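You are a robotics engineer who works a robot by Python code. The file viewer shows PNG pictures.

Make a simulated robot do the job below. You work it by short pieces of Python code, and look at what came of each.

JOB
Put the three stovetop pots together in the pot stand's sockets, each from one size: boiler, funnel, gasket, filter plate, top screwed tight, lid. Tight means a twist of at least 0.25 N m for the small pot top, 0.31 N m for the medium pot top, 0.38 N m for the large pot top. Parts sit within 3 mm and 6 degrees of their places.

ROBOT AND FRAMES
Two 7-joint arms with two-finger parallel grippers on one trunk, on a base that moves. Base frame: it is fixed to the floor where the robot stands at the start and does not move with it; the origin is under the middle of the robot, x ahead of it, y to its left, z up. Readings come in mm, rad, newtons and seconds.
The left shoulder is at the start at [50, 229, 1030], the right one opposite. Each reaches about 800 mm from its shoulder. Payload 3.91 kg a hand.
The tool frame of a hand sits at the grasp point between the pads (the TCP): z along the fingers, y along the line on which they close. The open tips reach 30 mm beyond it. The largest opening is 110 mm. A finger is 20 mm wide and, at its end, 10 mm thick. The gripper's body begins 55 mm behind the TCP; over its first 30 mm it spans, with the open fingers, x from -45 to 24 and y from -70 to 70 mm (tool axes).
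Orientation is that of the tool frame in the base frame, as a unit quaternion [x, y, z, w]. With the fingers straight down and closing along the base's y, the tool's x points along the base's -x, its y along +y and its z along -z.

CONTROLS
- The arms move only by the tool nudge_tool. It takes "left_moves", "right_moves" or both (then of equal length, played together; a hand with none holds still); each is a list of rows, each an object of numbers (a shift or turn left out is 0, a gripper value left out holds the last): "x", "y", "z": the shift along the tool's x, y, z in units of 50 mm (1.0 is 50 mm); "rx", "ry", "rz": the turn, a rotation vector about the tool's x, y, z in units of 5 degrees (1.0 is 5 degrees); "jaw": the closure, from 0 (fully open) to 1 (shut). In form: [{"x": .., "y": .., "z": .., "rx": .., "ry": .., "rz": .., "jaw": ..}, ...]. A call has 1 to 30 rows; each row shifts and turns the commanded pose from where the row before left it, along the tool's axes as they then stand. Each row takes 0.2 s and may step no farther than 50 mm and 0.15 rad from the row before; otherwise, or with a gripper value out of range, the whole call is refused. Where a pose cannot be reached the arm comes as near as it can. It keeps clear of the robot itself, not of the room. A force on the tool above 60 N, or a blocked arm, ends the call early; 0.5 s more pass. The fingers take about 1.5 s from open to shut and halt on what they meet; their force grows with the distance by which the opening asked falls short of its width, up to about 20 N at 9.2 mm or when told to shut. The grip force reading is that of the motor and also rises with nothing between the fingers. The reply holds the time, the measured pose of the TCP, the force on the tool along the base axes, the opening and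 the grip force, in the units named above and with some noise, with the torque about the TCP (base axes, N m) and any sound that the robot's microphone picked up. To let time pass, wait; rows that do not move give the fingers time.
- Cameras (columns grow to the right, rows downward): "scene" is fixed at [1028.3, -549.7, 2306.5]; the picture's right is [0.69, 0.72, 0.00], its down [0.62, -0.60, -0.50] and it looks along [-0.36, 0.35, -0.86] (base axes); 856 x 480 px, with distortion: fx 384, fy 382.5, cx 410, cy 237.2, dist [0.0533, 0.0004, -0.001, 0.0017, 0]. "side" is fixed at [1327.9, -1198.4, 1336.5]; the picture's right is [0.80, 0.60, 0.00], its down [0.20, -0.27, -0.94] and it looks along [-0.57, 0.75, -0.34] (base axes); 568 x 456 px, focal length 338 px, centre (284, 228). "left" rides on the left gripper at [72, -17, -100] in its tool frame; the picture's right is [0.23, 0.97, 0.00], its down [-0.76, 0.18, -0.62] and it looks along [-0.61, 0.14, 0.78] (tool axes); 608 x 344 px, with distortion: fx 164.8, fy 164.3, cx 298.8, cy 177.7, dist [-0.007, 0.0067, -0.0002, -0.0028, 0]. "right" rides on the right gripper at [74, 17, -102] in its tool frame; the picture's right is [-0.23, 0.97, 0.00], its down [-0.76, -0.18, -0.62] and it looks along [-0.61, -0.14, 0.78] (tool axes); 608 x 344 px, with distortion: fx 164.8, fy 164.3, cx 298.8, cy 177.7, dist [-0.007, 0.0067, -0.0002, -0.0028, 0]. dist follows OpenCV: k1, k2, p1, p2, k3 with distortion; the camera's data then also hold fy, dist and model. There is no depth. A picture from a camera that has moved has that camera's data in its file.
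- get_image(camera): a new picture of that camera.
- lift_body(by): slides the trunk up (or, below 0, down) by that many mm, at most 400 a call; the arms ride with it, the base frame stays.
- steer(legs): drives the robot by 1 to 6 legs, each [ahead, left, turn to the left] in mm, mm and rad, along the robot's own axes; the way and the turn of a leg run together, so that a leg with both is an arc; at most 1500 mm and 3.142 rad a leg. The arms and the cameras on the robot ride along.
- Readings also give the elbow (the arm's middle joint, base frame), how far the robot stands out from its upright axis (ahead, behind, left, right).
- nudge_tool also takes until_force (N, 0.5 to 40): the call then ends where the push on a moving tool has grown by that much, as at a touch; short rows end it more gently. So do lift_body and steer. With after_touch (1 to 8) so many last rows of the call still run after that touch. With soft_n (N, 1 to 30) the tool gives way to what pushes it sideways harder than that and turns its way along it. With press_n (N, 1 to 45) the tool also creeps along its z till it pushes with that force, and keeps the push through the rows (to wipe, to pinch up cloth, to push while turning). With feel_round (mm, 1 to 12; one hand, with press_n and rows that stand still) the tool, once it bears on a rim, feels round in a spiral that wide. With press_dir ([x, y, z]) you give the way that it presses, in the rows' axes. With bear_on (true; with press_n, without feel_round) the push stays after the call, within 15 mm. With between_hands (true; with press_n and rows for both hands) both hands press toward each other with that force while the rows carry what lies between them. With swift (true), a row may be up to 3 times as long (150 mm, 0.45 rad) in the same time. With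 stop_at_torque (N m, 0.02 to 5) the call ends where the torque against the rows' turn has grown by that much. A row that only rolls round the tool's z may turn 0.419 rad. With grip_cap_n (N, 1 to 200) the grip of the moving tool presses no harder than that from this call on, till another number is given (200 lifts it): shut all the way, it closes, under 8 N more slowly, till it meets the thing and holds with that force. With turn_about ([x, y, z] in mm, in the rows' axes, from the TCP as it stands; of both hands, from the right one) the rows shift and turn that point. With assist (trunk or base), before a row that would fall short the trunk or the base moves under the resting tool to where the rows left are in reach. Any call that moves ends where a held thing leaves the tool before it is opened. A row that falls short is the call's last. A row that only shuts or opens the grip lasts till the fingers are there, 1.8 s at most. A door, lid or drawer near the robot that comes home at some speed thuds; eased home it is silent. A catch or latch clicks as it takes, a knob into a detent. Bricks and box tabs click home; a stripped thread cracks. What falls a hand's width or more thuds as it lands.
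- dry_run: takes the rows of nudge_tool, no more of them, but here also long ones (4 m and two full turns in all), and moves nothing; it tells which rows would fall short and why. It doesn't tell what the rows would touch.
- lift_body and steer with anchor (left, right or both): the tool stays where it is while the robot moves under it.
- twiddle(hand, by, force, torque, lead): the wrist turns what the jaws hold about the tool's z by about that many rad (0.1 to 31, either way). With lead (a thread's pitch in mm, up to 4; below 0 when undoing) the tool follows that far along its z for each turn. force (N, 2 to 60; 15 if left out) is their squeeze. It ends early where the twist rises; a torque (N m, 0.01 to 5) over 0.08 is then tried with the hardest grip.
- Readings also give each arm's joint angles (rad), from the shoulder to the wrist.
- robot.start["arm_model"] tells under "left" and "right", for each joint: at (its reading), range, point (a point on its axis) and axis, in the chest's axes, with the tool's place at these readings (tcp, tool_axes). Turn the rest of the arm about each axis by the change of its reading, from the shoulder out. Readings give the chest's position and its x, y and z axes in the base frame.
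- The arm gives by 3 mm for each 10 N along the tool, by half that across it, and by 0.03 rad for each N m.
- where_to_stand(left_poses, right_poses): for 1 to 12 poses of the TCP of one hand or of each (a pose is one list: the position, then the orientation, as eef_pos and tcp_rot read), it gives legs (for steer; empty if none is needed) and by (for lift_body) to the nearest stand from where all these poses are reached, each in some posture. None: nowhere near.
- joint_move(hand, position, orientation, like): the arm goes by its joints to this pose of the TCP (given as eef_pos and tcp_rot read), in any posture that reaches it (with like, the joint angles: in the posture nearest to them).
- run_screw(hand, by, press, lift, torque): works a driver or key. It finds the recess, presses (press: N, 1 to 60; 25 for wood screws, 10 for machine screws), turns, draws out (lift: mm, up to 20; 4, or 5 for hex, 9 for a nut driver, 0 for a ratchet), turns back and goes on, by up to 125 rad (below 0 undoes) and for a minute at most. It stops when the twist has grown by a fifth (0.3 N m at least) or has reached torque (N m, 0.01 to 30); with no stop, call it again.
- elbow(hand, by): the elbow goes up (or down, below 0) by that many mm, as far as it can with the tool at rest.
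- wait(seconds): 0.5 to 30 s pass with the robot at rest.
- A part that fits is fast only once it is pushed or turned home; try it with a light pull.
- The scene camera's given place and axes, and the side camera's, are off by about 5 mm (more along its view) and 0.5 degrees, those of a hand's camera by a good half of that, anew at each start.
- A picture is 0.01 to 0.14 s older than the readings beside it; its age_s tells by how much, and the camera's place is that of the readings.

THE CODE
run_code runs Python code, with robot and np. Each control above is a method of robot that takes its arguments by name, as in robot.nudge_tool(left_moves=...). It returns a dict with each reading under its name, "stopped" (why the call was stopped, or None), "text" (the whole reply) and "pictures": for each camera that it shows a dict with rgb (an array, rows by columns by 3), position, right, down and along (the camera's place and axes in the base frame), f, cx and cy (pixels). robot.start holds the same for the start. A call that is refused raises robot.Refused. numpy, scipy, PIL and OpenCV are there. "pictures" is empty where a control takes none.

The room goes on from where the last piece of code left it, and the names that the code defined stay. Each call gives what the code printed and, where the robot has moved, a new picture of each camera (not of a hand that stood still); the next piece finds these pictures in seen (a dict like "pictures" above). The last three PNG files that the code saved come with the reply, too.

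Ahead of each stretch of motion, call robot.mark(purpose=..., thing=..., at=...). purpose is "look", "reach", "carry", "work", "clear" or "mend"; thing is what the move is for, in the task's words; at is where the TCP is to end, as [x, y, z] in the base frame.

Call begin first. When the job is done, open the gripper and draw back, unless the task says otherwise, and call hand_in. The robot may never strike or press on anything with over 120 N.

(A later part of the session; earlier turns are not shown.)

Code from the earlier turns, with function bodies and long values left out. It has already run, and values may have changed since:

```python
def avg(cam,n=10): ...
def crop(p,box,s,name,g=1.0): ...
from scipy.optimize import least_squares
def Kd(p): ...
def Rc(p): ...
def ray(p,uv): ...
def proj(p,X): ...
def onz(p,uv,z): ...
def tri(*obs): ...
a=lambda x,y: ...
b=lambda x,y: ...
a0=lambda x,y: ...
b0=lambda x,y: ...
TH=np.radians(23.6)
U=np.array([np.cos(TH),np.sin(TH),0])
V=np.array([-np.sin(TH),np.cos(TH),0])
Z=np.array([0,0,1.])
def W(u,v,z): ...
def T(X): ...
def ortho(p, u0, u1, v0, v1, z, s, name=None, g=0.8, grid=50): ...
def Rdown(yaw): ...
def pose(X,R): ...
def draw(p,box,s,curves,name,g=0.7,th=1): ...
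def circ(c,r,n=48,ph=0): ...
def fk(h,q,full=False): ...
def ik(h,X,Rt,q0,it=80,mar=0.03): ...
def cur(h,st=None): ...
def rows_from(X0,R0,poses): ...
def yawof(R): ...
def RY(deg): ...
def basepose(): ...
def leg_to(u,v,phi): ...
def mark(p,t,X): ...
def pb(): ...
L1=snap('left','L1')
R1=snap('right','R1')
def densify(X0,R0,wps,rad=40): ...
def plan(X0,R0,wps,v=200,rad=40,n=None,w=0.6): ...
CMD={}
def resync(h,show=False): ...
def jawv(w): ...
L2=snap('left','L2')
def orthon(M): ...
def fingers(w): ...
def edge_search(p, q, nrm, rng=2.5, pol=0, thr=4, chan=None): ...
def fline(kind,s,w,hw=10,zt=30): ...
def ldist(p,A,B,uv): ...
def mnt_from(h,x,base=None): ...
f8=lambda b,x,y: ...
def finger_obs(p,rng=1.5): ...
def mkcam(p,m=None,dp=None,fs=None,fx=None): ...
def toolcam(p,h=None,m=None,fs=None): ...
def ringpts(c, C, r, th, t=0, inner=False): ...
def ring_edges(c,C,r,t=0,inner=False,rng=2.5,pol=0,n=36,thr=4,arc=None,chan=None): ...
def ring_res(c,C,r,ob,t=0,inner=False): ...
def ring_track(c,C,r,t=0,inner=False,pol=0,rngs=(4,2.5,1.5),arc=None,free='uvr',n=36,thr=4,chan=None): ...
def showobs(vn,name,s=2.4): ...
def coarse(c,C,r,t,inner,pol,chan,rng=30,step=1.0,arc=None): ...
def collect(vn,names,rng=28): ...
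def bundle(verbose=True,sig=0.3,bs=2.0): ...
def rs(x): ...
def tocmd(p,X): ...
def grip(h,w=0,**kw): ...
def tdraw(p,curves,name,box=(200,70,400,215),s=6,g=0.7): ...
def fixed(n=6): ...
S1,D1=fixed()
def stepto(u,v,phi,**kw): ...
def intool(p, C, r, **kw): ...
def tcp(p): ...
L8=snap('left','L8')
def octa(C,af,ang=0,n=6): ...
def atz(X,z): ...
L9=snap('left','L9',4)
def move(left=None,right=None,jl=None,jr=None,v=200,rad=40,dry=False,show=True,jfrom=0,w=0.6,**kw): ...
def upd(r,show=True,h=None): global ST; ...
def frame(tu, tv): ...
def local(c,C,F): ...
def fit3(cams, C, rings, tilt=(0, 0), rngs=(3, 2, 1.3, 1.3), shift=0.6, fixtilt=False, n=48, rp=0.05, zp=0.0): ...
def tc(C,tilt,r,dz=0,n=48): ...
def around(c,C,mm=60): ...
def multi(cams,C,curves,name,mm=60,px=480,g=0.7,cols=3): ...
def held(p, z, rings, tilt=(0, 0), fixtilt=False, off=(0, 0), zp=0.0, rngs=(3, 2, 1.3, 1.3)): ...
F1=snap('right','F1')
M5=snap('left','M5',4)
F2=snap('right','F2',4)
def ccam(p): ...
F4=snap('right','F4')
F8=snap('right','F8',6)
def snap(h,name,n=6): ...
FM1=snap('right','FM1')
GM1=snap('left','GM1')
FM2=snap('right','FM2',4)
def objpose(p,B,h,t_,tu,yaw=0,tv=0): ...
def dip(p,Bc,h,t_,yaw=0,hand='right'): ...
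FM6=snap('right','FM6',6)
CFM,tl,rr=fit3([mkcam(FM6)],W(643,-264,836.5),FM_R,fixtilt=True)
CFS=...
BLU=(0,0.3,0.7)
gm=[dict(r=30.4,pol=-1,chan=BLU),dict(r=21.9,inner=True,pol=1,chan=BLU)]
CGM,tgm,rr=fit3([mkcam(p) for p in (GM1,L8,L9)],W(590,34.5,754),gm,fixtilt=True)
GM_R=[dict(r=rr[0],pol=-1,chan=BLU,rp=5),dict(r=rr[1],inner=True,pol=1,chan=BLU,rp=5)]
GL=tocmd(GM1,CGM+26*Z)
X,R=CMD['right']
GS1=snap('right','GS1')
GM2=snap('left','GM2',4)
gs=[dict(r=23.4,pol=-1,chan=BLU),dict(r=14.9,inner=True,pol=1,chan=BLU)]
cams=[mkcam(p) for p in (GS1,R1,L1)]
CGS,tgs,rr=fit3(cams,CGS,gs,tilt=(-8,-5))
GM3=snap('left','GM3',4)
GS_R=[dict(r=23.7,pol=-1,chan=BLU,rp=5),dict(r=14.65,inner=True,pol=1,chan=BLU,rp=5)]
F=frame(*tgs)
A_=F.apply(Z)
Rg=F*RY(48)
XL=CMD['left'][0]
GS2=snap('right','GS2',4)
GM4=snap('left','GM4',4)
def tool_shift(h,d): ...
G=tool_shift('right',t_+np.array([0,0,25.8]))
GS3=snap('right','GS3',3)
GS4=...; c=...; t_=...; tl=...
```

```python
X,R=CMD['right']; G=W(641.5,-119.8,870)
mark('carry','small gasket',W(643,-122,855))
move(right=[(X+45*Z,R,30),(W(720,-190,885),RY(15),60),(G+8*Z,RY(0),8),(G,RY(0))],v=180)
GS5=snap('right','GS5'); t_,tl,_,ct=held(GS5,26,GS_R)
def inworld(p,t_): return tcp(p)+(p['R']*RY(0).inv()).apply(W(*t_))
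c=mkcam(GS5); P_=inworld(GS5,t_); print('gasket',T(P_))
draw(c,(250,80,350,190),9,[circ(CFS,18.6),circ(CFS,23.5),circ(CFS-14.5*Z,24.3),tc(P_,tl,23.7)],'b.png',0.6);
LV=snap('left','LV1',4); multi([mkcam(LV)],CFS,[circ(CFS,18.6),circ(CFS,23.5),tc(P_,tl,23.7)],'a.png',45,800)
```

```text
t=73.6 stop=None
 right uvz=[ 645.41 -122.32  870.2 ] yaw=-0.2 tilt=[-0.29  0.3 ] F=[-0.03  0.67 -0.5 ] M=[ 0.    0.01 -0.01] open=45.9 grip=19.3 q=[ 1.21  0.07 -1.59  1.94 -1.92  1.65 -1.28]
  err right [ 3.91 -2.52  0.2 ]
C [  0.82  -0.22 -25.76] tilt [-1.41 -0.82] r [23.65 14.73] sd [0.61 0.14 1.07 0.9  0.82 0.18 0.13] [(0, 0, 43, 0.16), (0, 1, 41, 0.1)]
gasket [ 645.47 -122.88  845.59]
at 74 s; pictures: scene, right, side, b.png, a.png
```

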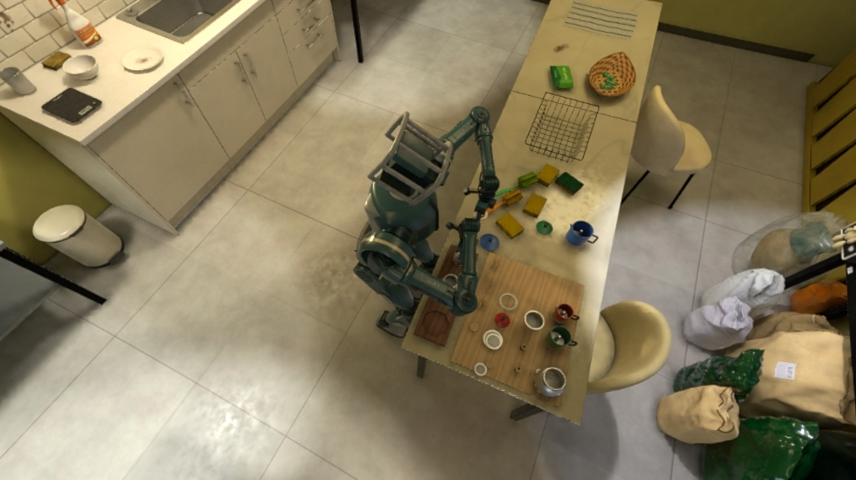

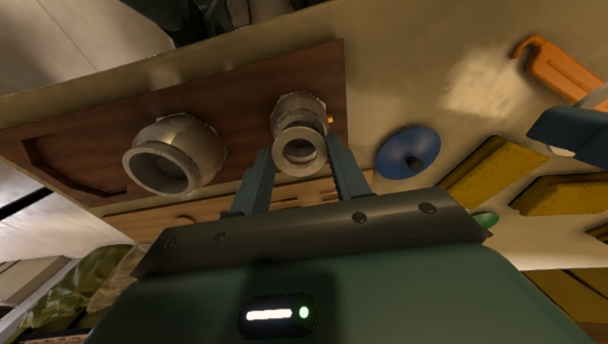

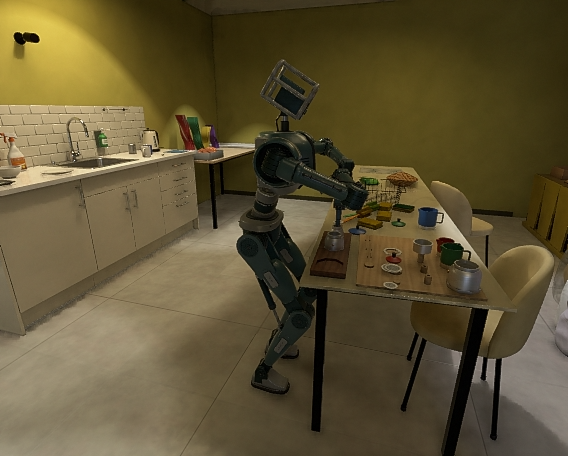

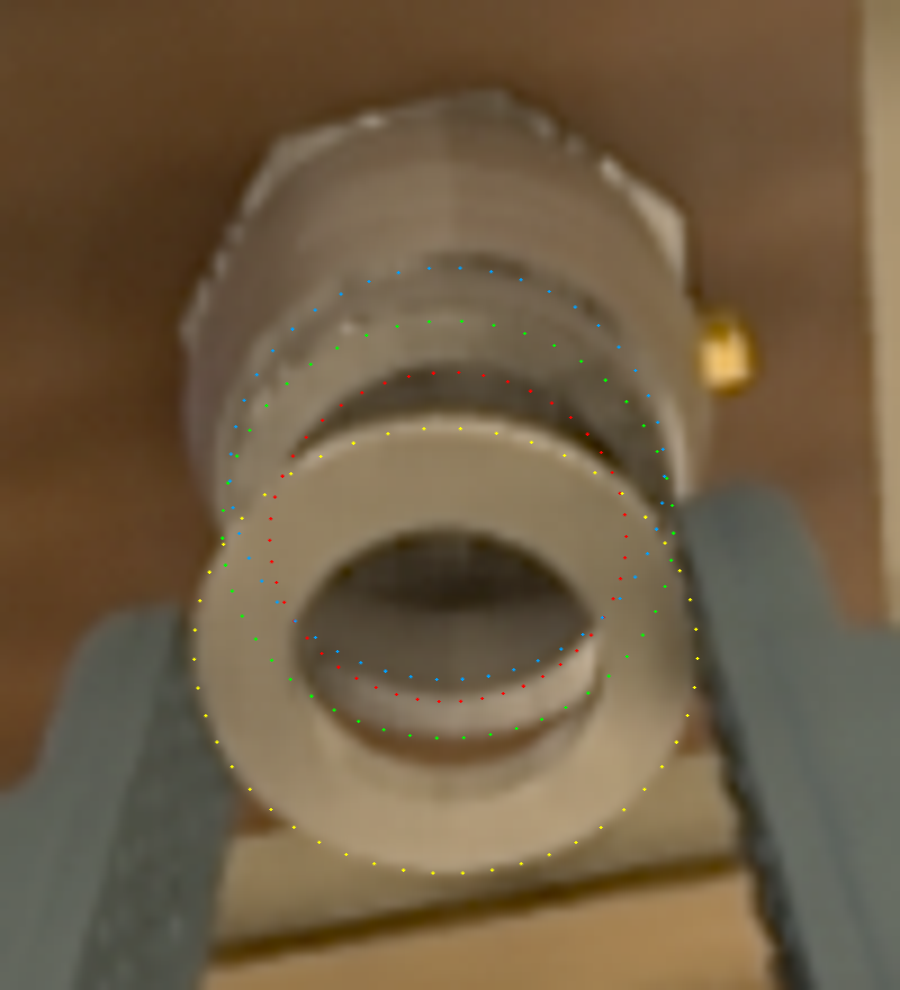

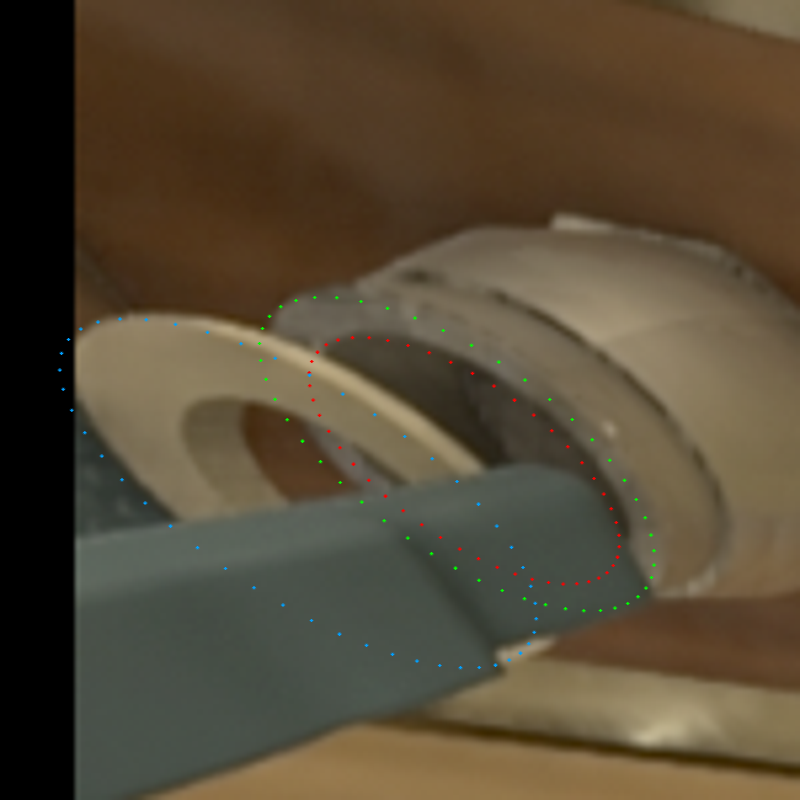

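```python
def footfit(c,C0,af,ang=0,faces=None,rngs=(3,2,1.3),z=777):
    x=np.array([0,0,0.]); C0=atz(C0,z)
    az=np.degrees(np.arctan2(*T(c['position']-C0)[1::-1]))
    k0=int(np.round((az-ang)/45)); faces=faces or (k0-1,k0,k0+1)
    def P3(x):
        out=[];nn=[]
        for k in faces:
            a_=TH+np.radians(45*k+ang+x[2]); n_=np.array([np.cos(a_),np.sin(a_),0]); t=np.array([-n_[1],n_[0],0])
            for s in np.linspace(-0.17,0.17,9): out.append(C0+x[0]*U+x[1]*V+n_*af/2+t*s*af); nn.append(n_)
        return np.array(out),np.array(nn)
    for rg in rngs:
        P_,n_=P3(x); q=proj(c,P_); tg=proj(c,P_+np.c_[-n_[:,1],n_[:,0],0*n_[:,0]]*0.1)-q; nr=np.c_[tg[:,1],-tg[:,0]]; nr/=np.linalg.norm(nr,axis=1)[:,None]
        nr*=np.sign(((proj(c,P_+0.1*n_)-q)*nr).sum(1))[:,None]
        e,ok=edge_search(c,q,nr,rg,-1,2.5,(0,0.3,0.7))
        r=least_squares(lambda x:np.r_[(((proj(c,P3(x)[0])-e)*nr).sum(1))[ok],x[2]*0.3],x,loss='cauchy',f_scale=0.3); x=r.x
    return C0+x[0]*U+x[1]*V,x[2],int(ok.sum()),float(np.median(np.abs(r.fun)))
for p in (F4,F8,GS5):
    f=footfit(mkcam(p),CFS,63.5); print(T(f[0]),f[1:])
rg=[dict(r=18.6,inner=True,pol=1,arc=(140,220),rp=20),dict(r=18.6,inner=True,pol=1,arc=(-28,28),rp=20)]
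Cf,_,_=fit3([c],CFS-0.9*U,rg,fixtilt=True,zp=3,n=20,rngs=(2,1.3))
OFFS=Cf-footfit(c,CFS,63.5)[0]; print('offset',T(OFFS))
P_=inworld(GS5,np.array([0.63,-0.1,-25.6])); d=atz(Cf-P_,0); print(T(d))
G=atz(CMD['right'][0]+d,857)
move(right=[(G+5*Z,RY(0),3),(G,RY(0))],v=30)
GS6=snap('right','GS6'); c=mkcam(GS6); f=footfit(c,CFS,63.5); P_=inworld(GS6,np.array([0.63,-0.1,-25.6])); print(f[1:],'still off',T(f[0]+OFFS-P_))
Cf=f[0]+OFFS
draw(c,(250,80,350,190),9,[circ(Cf,23.5),circ(Cf-14.5*Z,24.3),circ(P_,23.7),octa(f[0],63.5,f[1])],'b.png',0.6);
```

```text
[ 642.22 -121.25  777.  ] (np.float64(1.1118983749181035), 24, 0.14119666072087267)
[ 640.85 -121.94  777.  ] (np.float64(-0.2720073012232124), 27, 0.1473611692448777)
[ 641.4  -121.54  777.  ] (np.float64(0.014415599925663675), 27, 0.11292687950243488)
C [ 642.16 -121.19  824.8 ] tilt [-0.  0.] r [18.62 18.62] sd [0.19 0.22 0.3  0.01 0.01 0.05 0.05] [(0, 0, 20, 0.05), (0, 1, 20, 0.1)]
offset [ 0.77  0.35 47.8 ]
[-3.12  1.56  0.  ]
t=74.7 stop=None
 right uvz=[ 642.06 -120.75  856.  ] yaw=-0.1 tilt=[-0.11  0.02] F=[ 0.14 -0.17 -0.1 ] M=[ 0.01 -0.02  0.02] open=45.9 grip=19.3 q=[ 1.19  0.06 -1.62  1.93 -1.95  1.64 -1.27]
  err right [ 3.68 -2.51 -1.  ]
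(np.float64(-0.07452853996184569), 27, 0.10489211104502966) still off [-0.34 -0.11 -7.05]
at 75 s; pictures: scene, right, side, b.png
```

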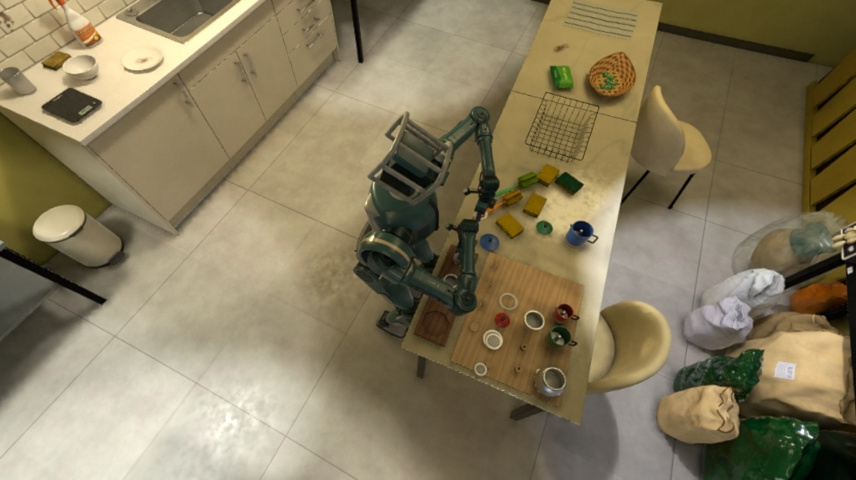

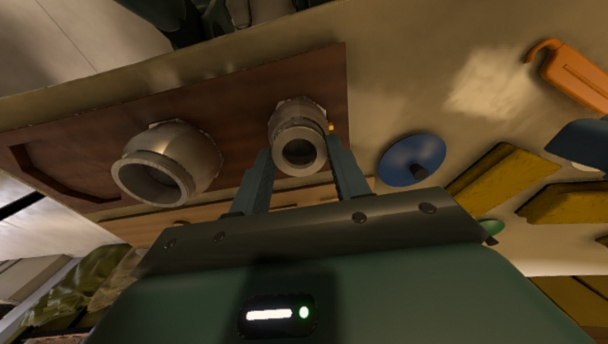

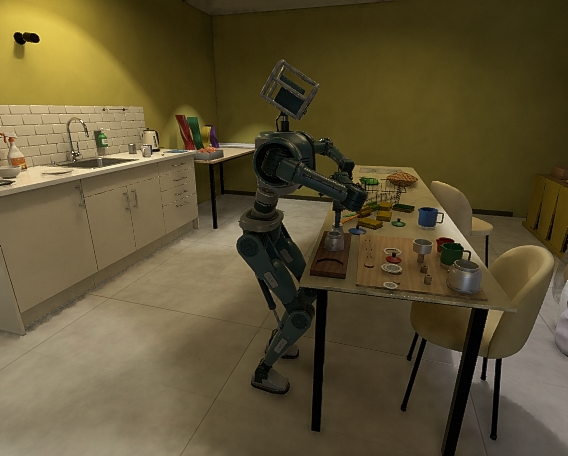

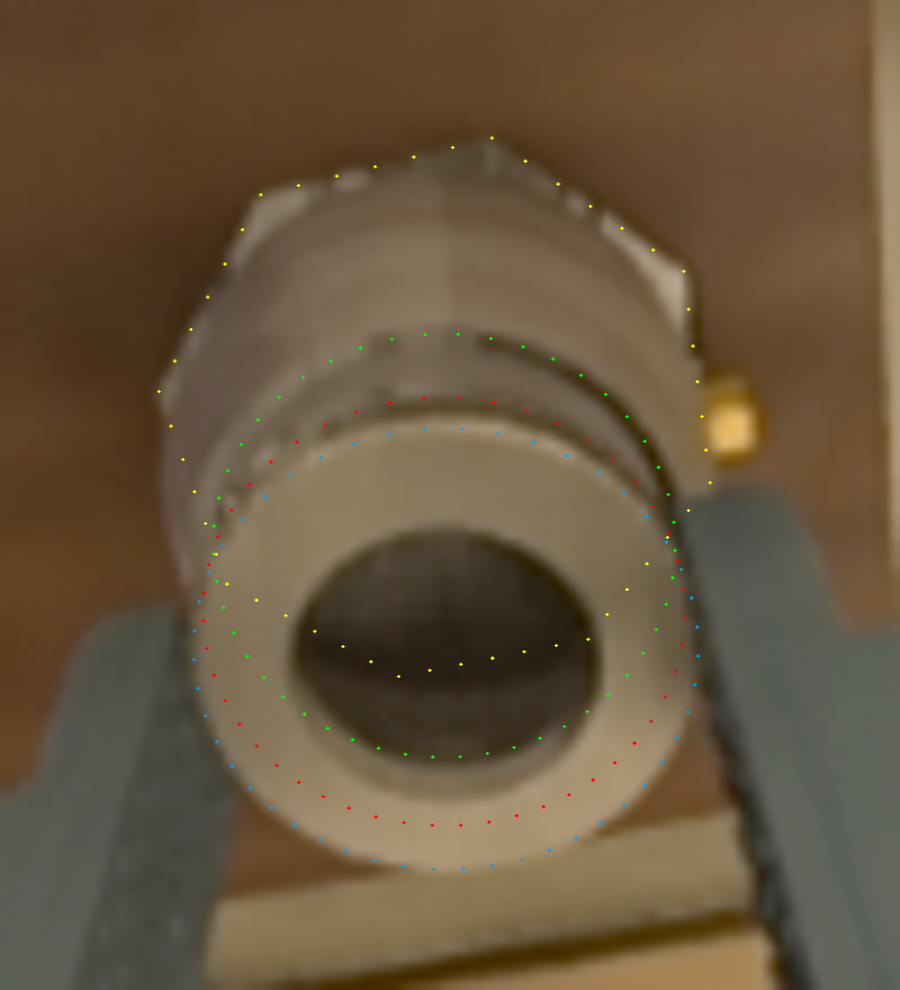

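```python
G=CMD['right'][0]-0.3*U
move(right=[(G-6*Z,RY(0))],v=12,until_force=2)
GS7=snap('right','GS7',4); c=mkcam(GS7); f=footfit(c,CFS,63.5); P_=inworld(GS7,np.array([0.63,-0.1,-25.6])); off=T(f[0]+OFFS-P_); print('off',off)
if np.hypot(*off[:2])<0.9:
    mark('clear','small gasket',CMD['right'][0]+25*Z)
    grip('right',58)
    GS8=snap('right','GS8',6); c=mkcam(GS8); f=footfit(c,CFS,63.5); Cf=f[0]+OFFS
    C,tl,rr=fit3([c],Cf+3.5*Z,GS_R); print('gasket - axis',T(C-Cf))
    draw(c,(250,80,350,190),9,[circ(Cf,23.5),circ(Cf-14.5*Z,24.3),tc(C,tl,23.7)],'b.png',0.6);
```

```text
t=75.8 stop=stopped in row 3 (right hand): the force on the tool changed by as much as was asked; the commanded pose now lies on the row's line, as far along as the tool got
 right uvz=[ 641.02 -120.62  856.5 ] yaw=-0.1 tilt=[-0.11  0.02] F=[0.15 0.59 0.5 ] M=[ 0.01  0.01 -0.04] open=45.9 grip=19.7 q=[ 1.19  0.06 -1.62  1.93 -1.95  1.63 -1.27]
  cmd [ 638.36 -118.24  856.63]
off [-0.03 -0.14 -6.7 ]
t=76.4 stop=None
 right uvz=[ 641.11 -120.66  856.4 ] yaw=-0.1 tilt=[-0.11  0.02] F=[0.  0.  0.7] M=[0.01 0.01 0.01] open=57.7 grip=0.2 q=[ 1.19  0.06 -1.62  1.93 -1.95  1.63 -1.27]
C [ 641.41 -121.18  828.95] tilt [-0.71 -0.  ] r [23.71 14.63] sd [0.59 0.14 1.06 0.85 0.81 0.17 0.12] [(0, 0, 45, 0.17), (0, 1, 48, 0.1)]
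gasket - axis [-0.52  0.1   4.15]
at 76 s; pictures: scene, right, side, b.png
```

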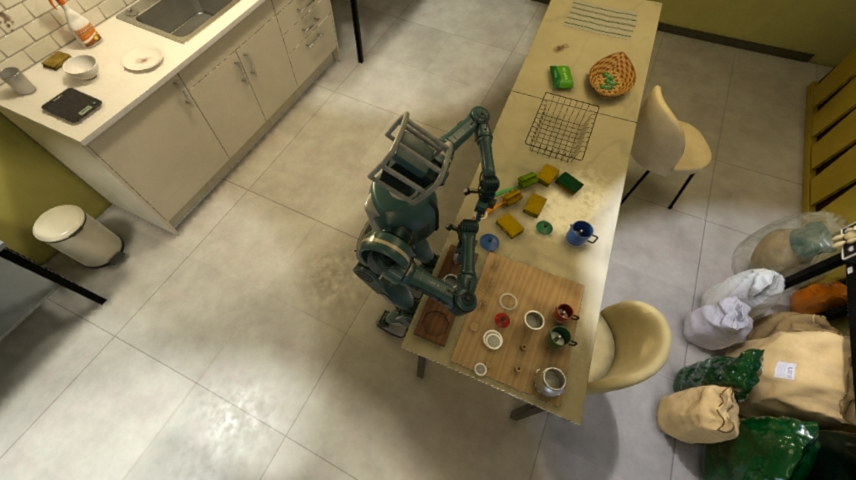

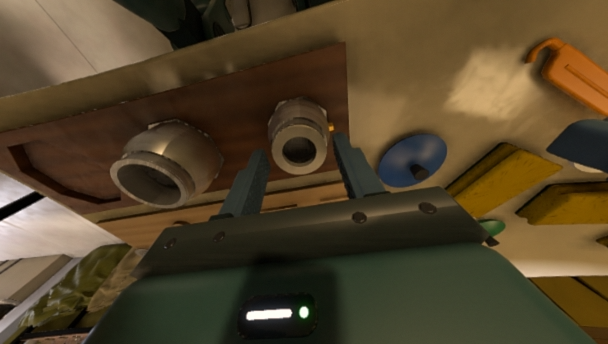

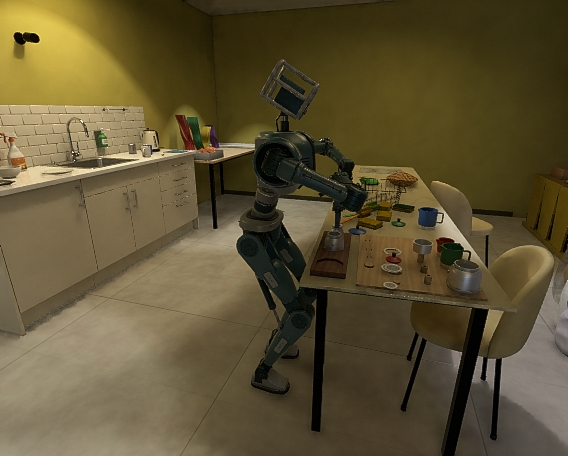

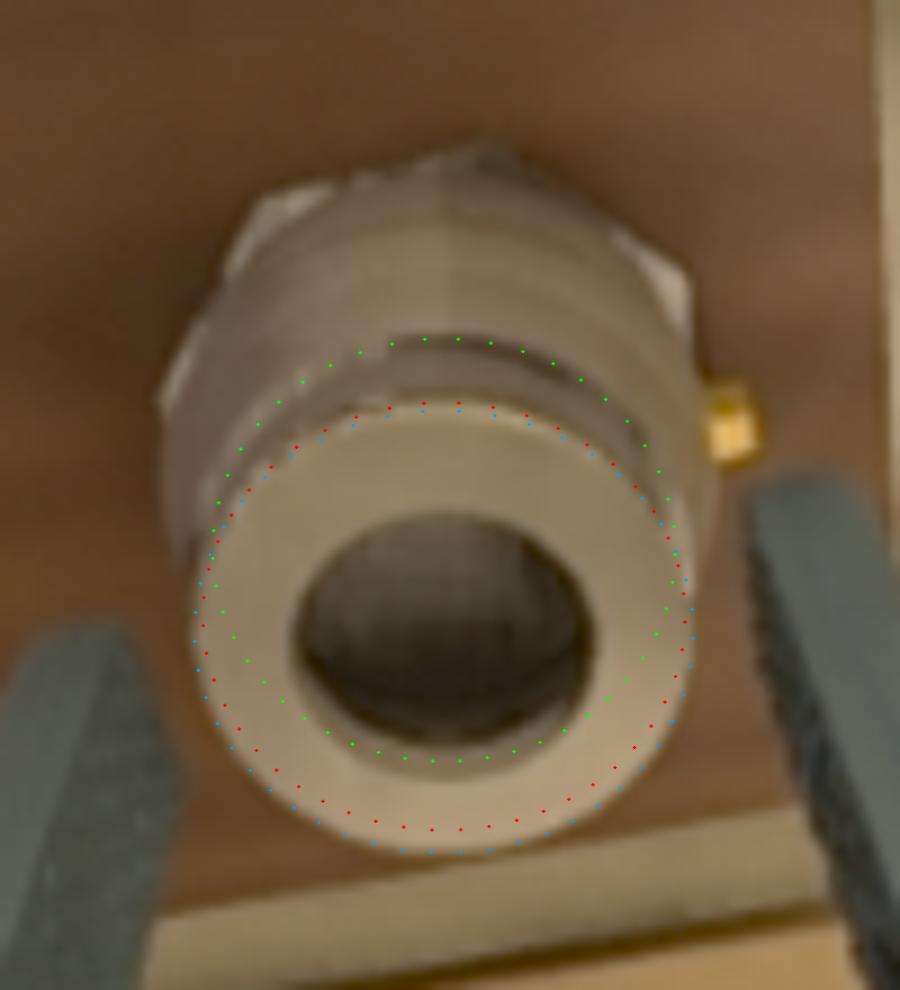

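```python
cams=[mkcam(p) for p in (FM1,FM2,F1,F2,R1)]
CPS,tps,rr=fit3(cams[:4],W(863,-535,763),[dict(r=23.5,pol=-1,chan=BLU,t=1)],rngs=(4,3,2,1.3))
multi(cams+[mkcam(D1)],CPS,[tc(CPS,tps,rr[0])],'a.png',45,500)
cams=[mkcam(p) for p in (GS2,GS4,F1,F2,R1,FM1,L2,L1)]
multi(cams+[mkcam(D1)],W(876,-411,772),[circ(W(873.5,-408.7,771),37.6),circ(W(880,-415,774),30.5)],'b.png',50,480)
```

```text
C [ 862.37 -534.2   761.99] tilt [ 8.68 -3.7 ] r [23.77] sd [0.13 0.18 0.72 0.76 0.81 0.11] [(0, 0, 48, 0.25), (1, 0, 48, 0.3), (2, 0, 37, 0.19), (3, 0, 33, 0.24)]
at 76 s; pictures: a.png, b.png
```

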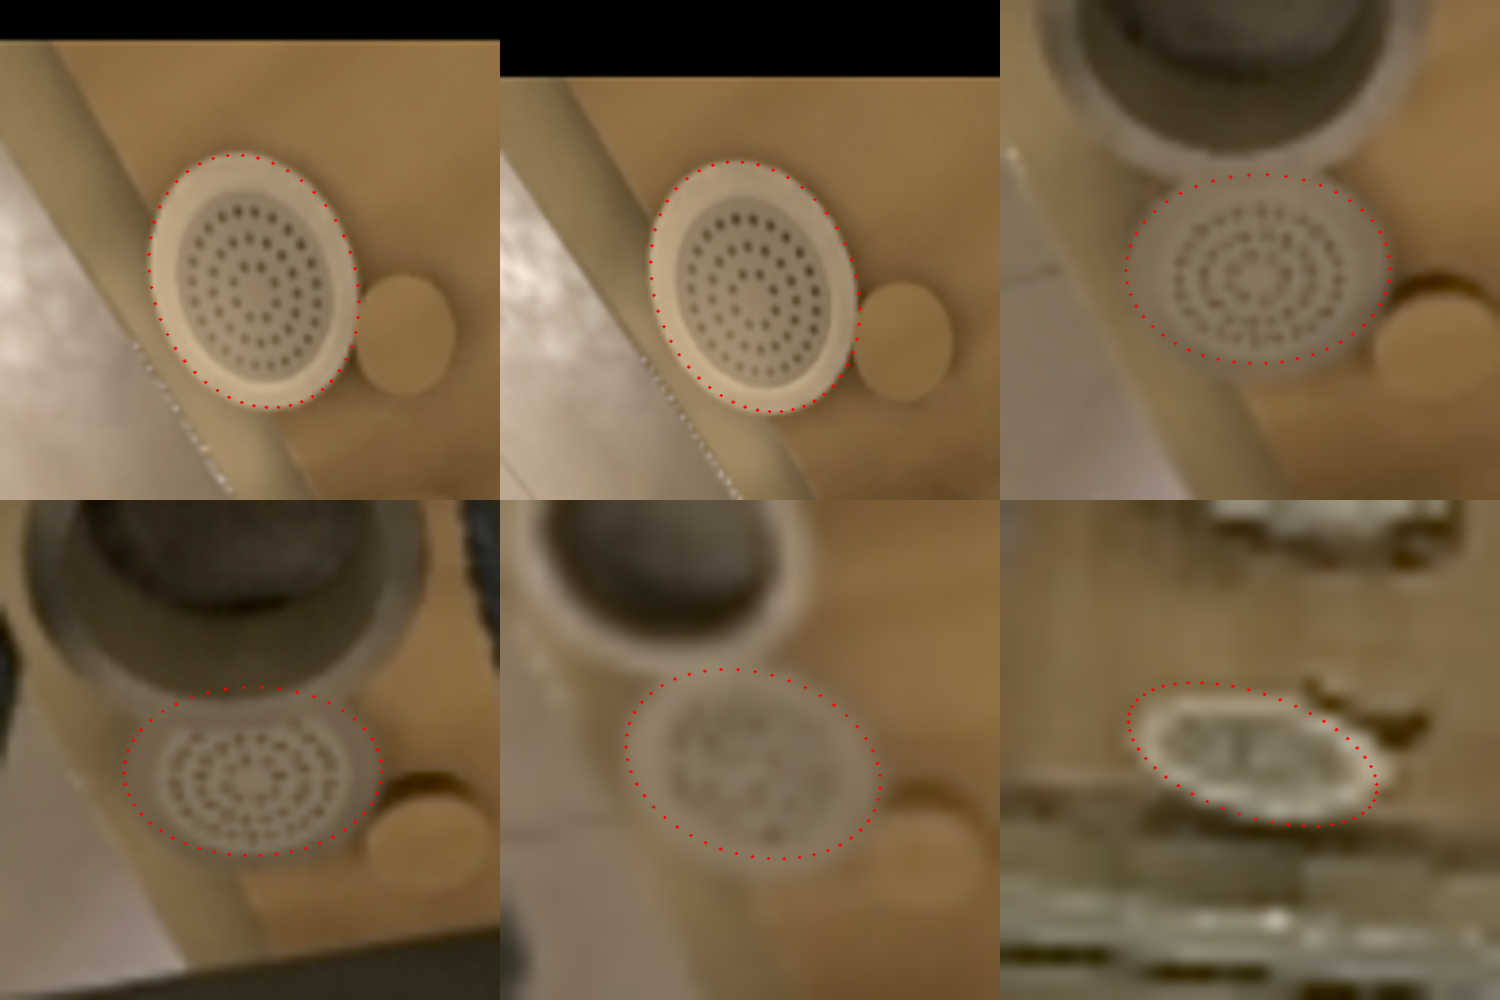

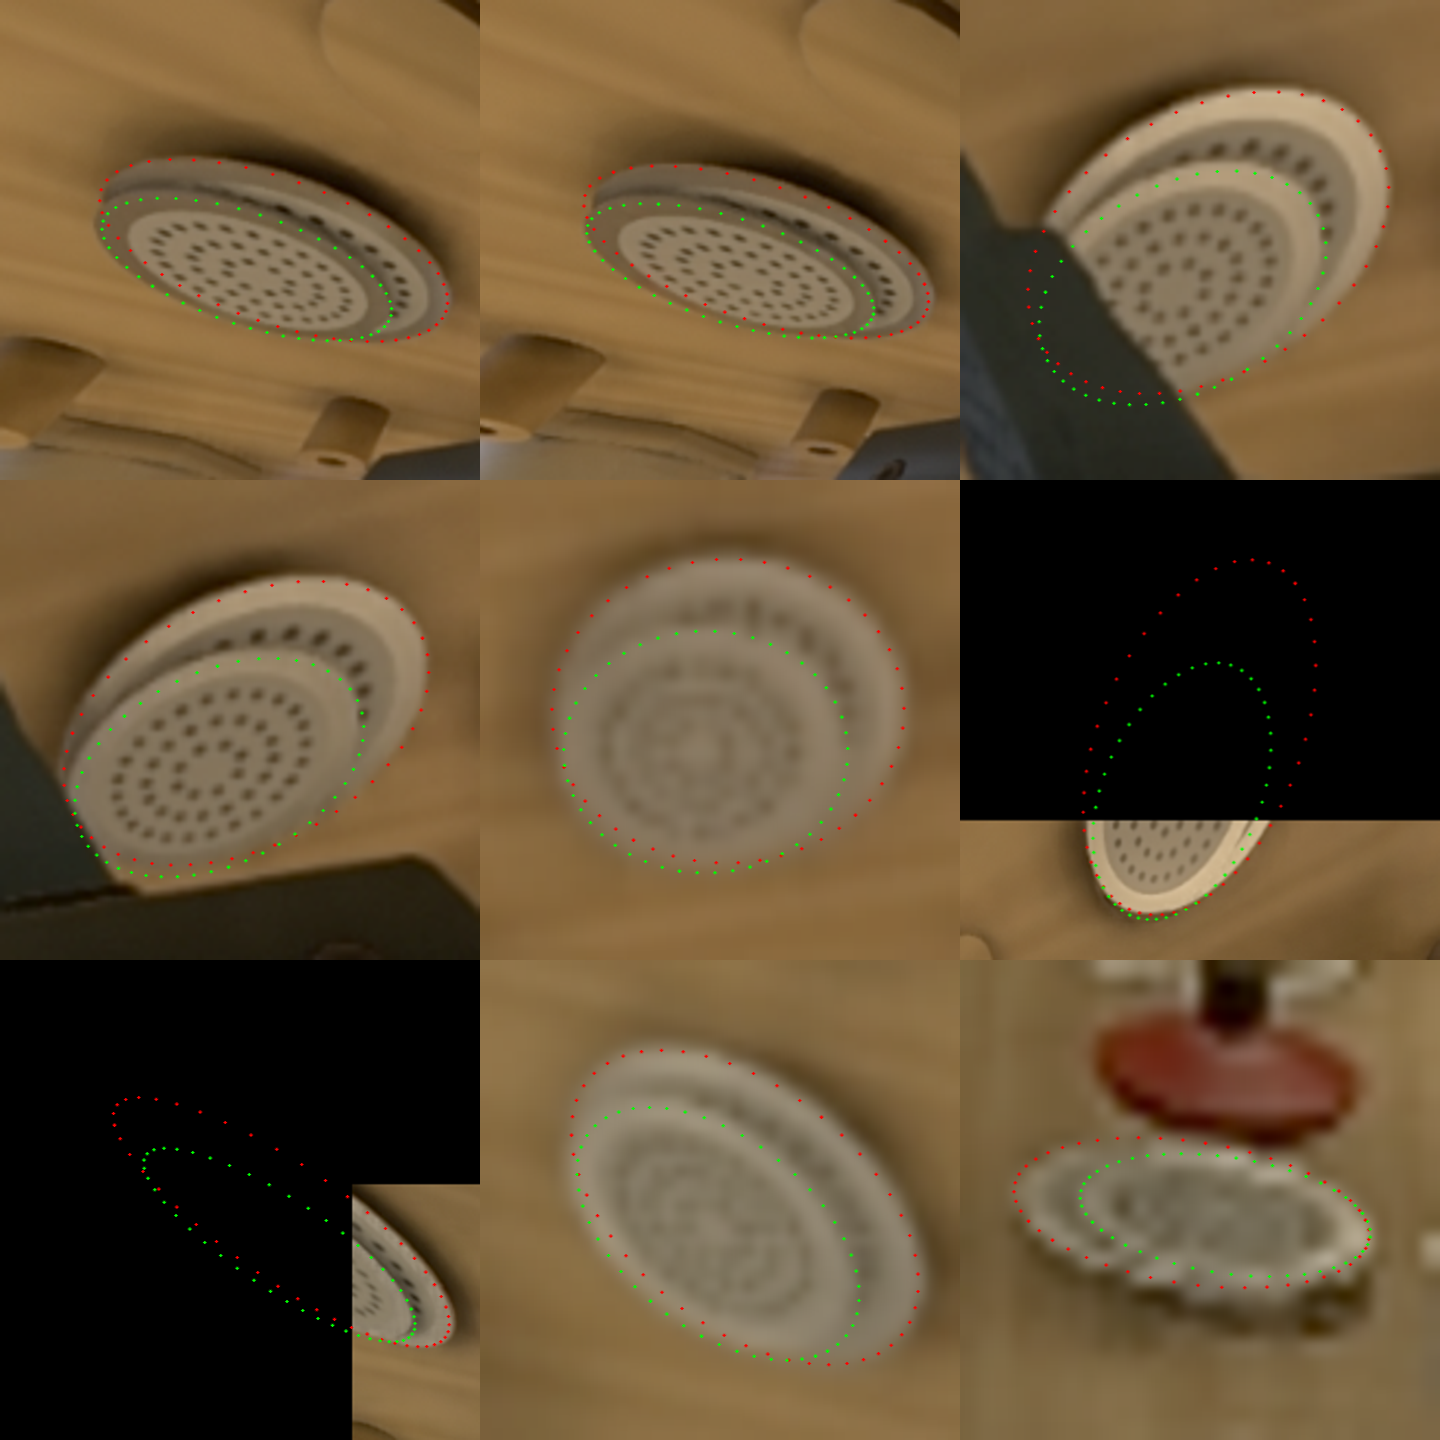

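```python
X,R=CMD['right']; G=W(860.5,-532,812)
mark('carry','medium gasket',W(643,-264,868))
move(right=[(X+40*Z,R,25),(W(760,-340,890),RY(-45),120),(G+25*Z,RY(-105),20),(G,RY(-105))],jr=58,
     left=[(W(672,-40,895),RY(0),60),(W(650,-235,895),RY(0),30),(W(642.5,-263,884),RY(0))],v=200,w=0.7)
PS1=snap('right','PS1'); GM5=snap('left','GM5')
t_,tl,_,ct=held(GM5,27,GM_R)
c=mkcam(GM5); P_=inworld(GM5,np.array([-0.12,0.09,-27.])); print('gasket',T(P_))
rg=[dict(r=25.65,inner=True,pol=1,arc=(140,220),rp=20),dict(r=25.65,inner=True,pol=1,arc=(-28,28),rp=20)]
Cf,_,_=fit3([c],CFM,rg,fixtilt=True,zp=3,n=20,rngs=(3,2,1.3))
f=footfit(c,CFM,82.5); OFFM=Cf-f[0]; print(f[1:],T(OFFM))
draw(c,(240,70,360,195),7,[circ(Cf,25.65),circ(Cf,30.5),circ(Cf-14.5*Z,31.3),circ(P_,30.84),circ(P_,21.94),octa(f[0],82.5,f[1])],'b.png',0.6);
PS_R=[dict(r=23.6,pol=-1,chan=BLU,t=1.5,rp=5)]
CPS,tps,rr=fit3([mkcam(p) for p in (PS1,FM1,FM2)],W(862.4,-534.2,762.5),[dict(r=23.6,pol=-1,chan=BLU,t=1.5)])
multi([mkcam(PS1)],CPS,[tc(CPS,tps,rr[0])],'a.png',50,800)
```

```text
t=80.2 stop=None
 left uvz=[ 646.68 -263.54  884.9 ] yaw=0.1 tilt=[-0.07 -0.34] F=[0.18 0.9  0.8 ] M=[-0.02  0.02  0.02] open=60.4 grip=19.4 q=[ 1.41  0.   -1.69  1.91 -1.76  1.5  -1.23]
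 right uvz=[ 860.3  -536.16  809.4 ] yaw=-105.3 tilt=[-0.15  0.05] F=[ 0.74  0.44 -0.2 ] M=[0.   0.01 0.03] open=57.7 grip=0.1 q=[ 1.07  0.97 -1.32  1.48 -1.83  1.39 -0.81]
  err left [ 4.18 -0.54  0.9 ]
  err right [-0.2  -4.16 -2.6 ]
C [ -0.17   0.04 -27.01] tilt [-0.53 -0.93] r [30.94 21.79] sd [0.42 0.32 0.95 0.77 0.67 0.17 0.14] [(0, 0, 46, 0.25), (0, 1, 40, 0.1)]
gasket [ 645.39 -264.21  857.38]
C [ 641.05 -264.61  836.79] tilt [0. 0.] r [25.63 25.63] sd [0.18 0.25 0.3  0.01 0.01 0.05 0.05] [(0, 0, 20, 0.15), (0, 1, 20, 0.2)]
(np.float64(-0.3421435274836384), 26, 0.11858163898574854) [-0.86  0.15 59.79]
C [ 862.31 -534.78  762.75] tilt [-0.14 -0.95] r [23.6] sd [0.13 0.65 1.4  0.95 0.91 0.2 ] [(0, 0, 46, 0.08), (1, 0, 48, 0.07), (2, 0, 48, 0.07)]
at 80 s; pictures: scene, right, left, side, b.png, a.png
```

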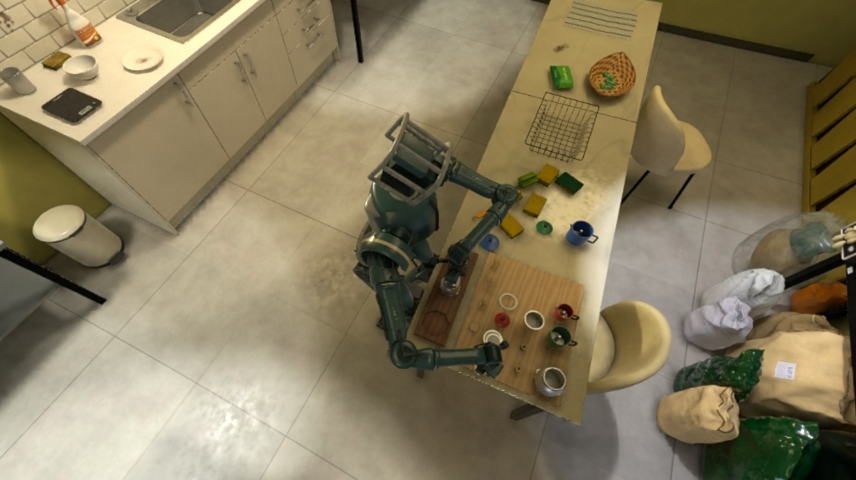

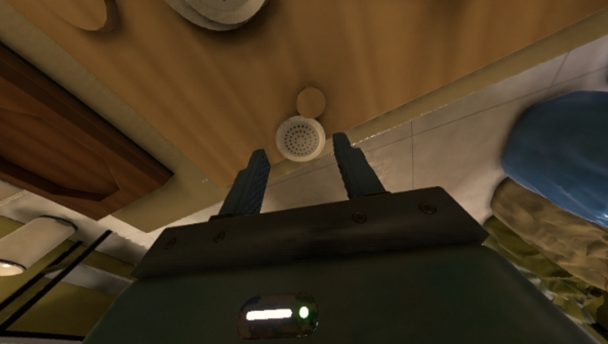

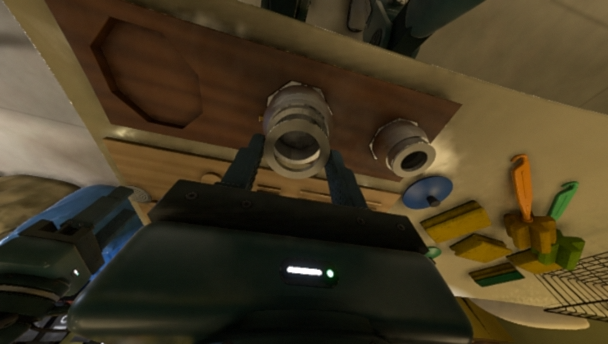

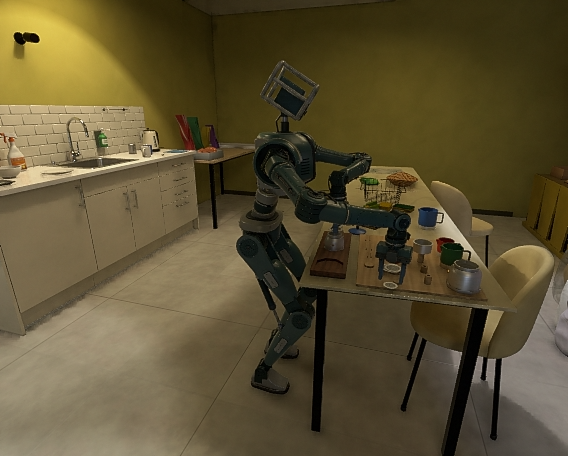

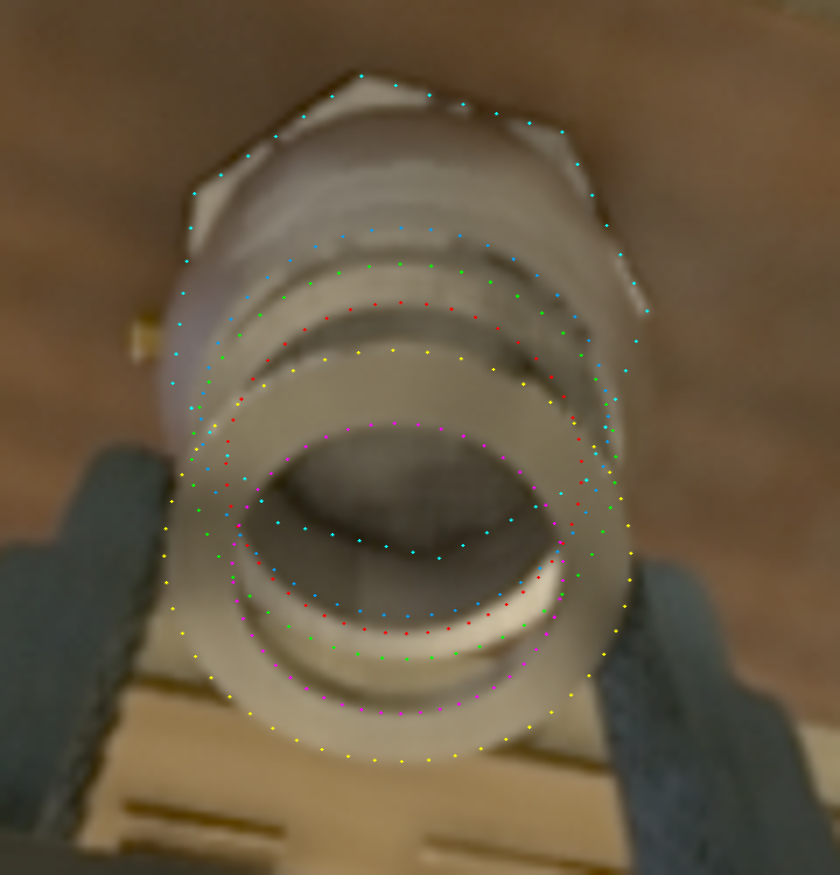

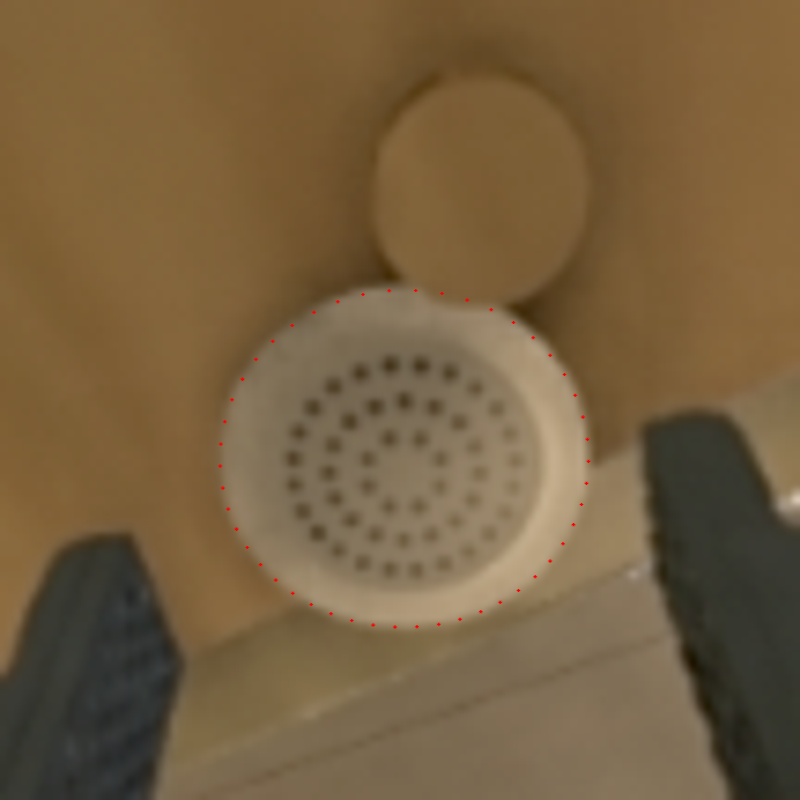

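```python
print('right view offset',T(CFM-footfit(mkcam(FM6),CFM,82.5)[0]))
c=mkcam(GM5)
Cf,_,_=fit3([c],atz(CFM,835.6),rg,fixtilt=True,zp=3,n=20,rngs=(3,2,1.3)); o1=Cf-footfit(c,CFM,82.5)[0]; print('left',T(o1))
cM=mkcam(M5); Cr,_,_=fit3([cM],tcp(M5)-22.9*Z,[dict(r=27.6,inner=True,pol=1,rp=5)],fixtilt=True); o2=Cr-footfit(cM,CFM,82.5)[0]; print('left, boiler alone',T(o2))
OFFM=atz((o1+o2+CFM-footfit(mkcam(FM6),CFM,82.5)[0])/3,59)
hm=np.array([-0.12,0.09,-27.])
d=atz(footfit(c,CFM,82.5)[0]+OFFM-inworld(GM5,hm),0); print(T(d))
G=atz(CMD['left'][0]+d,870)
move(left=[(G+5*Z,RY(0),3),(G,RY(0))],v=30)
GM6=snap('left','GM6'); c=mkcam(GM6); f=footfit(c,CFM,82.5); d=f[0]+OFFM-inworld(GM6,hm); print(f[1:],'still off',T(d))
```

```text
right view offset [-0.7  -0.42 60.1 ]
C [ 641.57 -264.53  835.59] tilt [0. 0.] r [25.65 25.65] sd [0.17 0.24 0.29 0.01 0.01 0.05 0.05] [(0, 0, 20, 0.1), (0, 1, 20, 0.05)]
left [-0.35  0.22 58.59]
C [ 641.49 -265.17  836.32] tilt [-0.  0.] r [27.6] sd [0.53 0.36 1.04 0.01 0.01 0.2 ] [(0, 0, 35, 0.06)]
left, boiler alone [-0.25 -0.02 59.32]
[-3.91 -0.61  0.  ]
t=81.5 stop=None
 left uvz=[ 640.9  -264.29  869.8 ] yaw=-0.2 tilt=[-0.07 -0.34] F=[0.8  0.09 0.  ] M=[ 0.01 -0.02  0.02] open=60.4 grip=20.2 q=[ 1.39 -0.   -1.72  1.9  -1.79  1.49 -1.22]
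  err left [ 2.31 -0.68 -0.2 ]
(np.float64(-0.5965232182054129), 27, 0.14351359486952428) still off [ 0.13  0.44 -6.63]
at 81 s; pictures: scene, left, side
```

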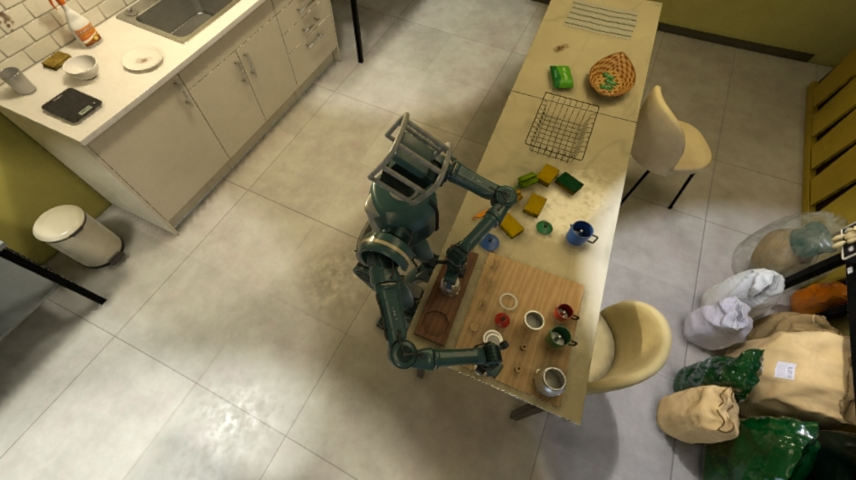

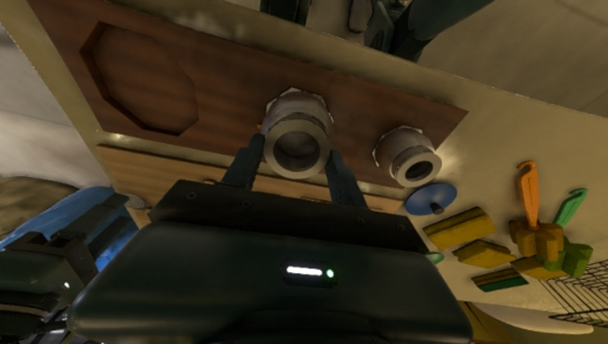

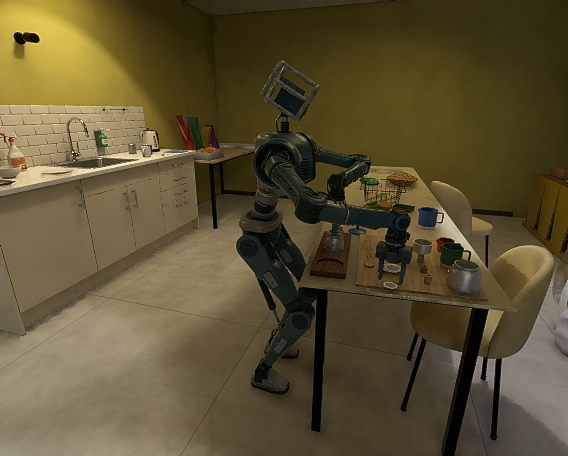

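```python
G=CMD['left'][0]+0.3*V
move(left=[(G-7*Z,RY(0))],v=12,until_force=2)
GM7=snap('left','GM7',4); c=mkcam(GM7); f=footfit(c,CFM,82.5); off=T(f[0]+OFFM-inworld(GM7,hm)); print('off',off)
if np.hypot(*off[:2])<0.9:
    mark('clear','medium gasket',W(700,130,930))
    grip('left',72)
    GM8=snap('left','GM8',6); c=mkcam(GM8); f=footfit(c,CFM,82.5); Cf=f[0]+OFFM
    C,tl,rr=fit3([c],Cf+3.5*Z,GM_R); print('gasket - axis',T(C-Cf))
    draw(c,(240,70,360,195),7,[circ(Cf,30.5),tc(C,tl,30.84)],'b.png',0.6)
    X=CMD['left'][0]; GR=tocmd(PS1,CPS+28.5*Z)
    mark('reach','small filter plate',GR)
    move(left=[(X+45*Z,RY(0),25),(W(690,-40,925),RY(5),80),(W(700,130,935),RY(10))],right=[(GR+4*Z,RY(-105))],jr=55,v=200)
    move(right=[(GR-5*Z,RY(-105))],v=12,until_force=2.5)
    PS2=snap('right','PS2',4); t_,tl,_,c=held(PS2,28.5,PS_R,fixtilt=True)
    multi([c],W(0,0,-28),[circ(W(*t_),23.6)],'a.png',45,700)
```

```text
t=82.7 stop=stopped in row 4 (left hand): the force on the tool changed by as much as was asked; the commanded pose now lies on the row's line, as far along as the tool got
 left uvz=[ 640.51 -263.68  868.2 ] yaw=-0.2 tilt=[-0.07 -0.34] F=[0.73 0.66 0.1 ] M=[-0.04  0.01 -0.03] open=60.4 grip=20.1 q=[ 1.39 -0.   -1.73  1.9  -1.8   1.48 -1.22]
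  cmd [ 638.59 -263.53  868.21]
off [ 0.81  0.01 -4.68]
t=83.3 stop=None
 left uvz=[ 640.51 -263.68  868.2 ] yaw=-0.2 tilt=[-0.07 -0.34] F=[1.05 0.41 0.  ] M=[-0.03 -0.02 -0.05] open=72.4 grip=0.0 q=[ 1.39 -0.   -1.73  1.9  -1.8   1.48 -1.22]
C [ 641.02 -264.3   837.32] tilt [-0.92 -0.1 ] r [30.94 21.79] sd [0.41 0.29 0.9  0.66 0.65 0.17 0.13] [(0, 0, 45, 0.13), (0, 1, 48, 0.06)]
gasket - axis [-0.11  0.03  1.32]
t=86.4 stop=None
 left uvz=[700.93 129.41 931.8 ] yaw=10.1 tilt=[-0.01 -0.11] F=[-0.12 -0.27  0.2 ] M=[ 0.02 -0.01  0.01] open=72.4 grip=0.1 q=[ 1.49  1.41 -1.57  2.28 -1.64  1.51 -2.09]
 right uvz=[ 861.34 -533.78  793.3 ] yaw=-105.4 tilt=[-0.2   0.16] F=[ 0.58 -0.91  0.4 ] M=[ 0.    0.   -0.01] open=54.9 grip=0.1 q=[ 1.05  0.95 -1.33  1.45 -1.84  1.35 -0.81]
  err left [ 0.93 -0.59 -3.2 ]
  err right [-0.36 -2.08 -2.76]
t=87.8 stop=stopped in row 5 (right hand): the force on the tool changed by as much as was asked; the commanded pose now lies on the row's line, as far along as the tool got
 right uvz=[ 860.34 -534.33  789.6 ] yaw=-105.4 tilt=[-0.1   0.21] F=[-0.22 -1.   -0.1 ] M=[ 0.01 -0.03 -0.03] open=54.9 grip=0.1 q=[ 1.05  0.95 -1.33  1.44 -1.84  1.35 -0.81]
  cmd [ 861.7  -531.7   789.59]
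C [  1.     0.29 -29.05] tilt [0. 0.] r [23.6] sd [0.65 0.17 1.14 0.01 0.01 0.2 ] [(0, 0, 46, 0.11)]
at 88 s; pictures: scene, right, left, side, b.png, a.png
```

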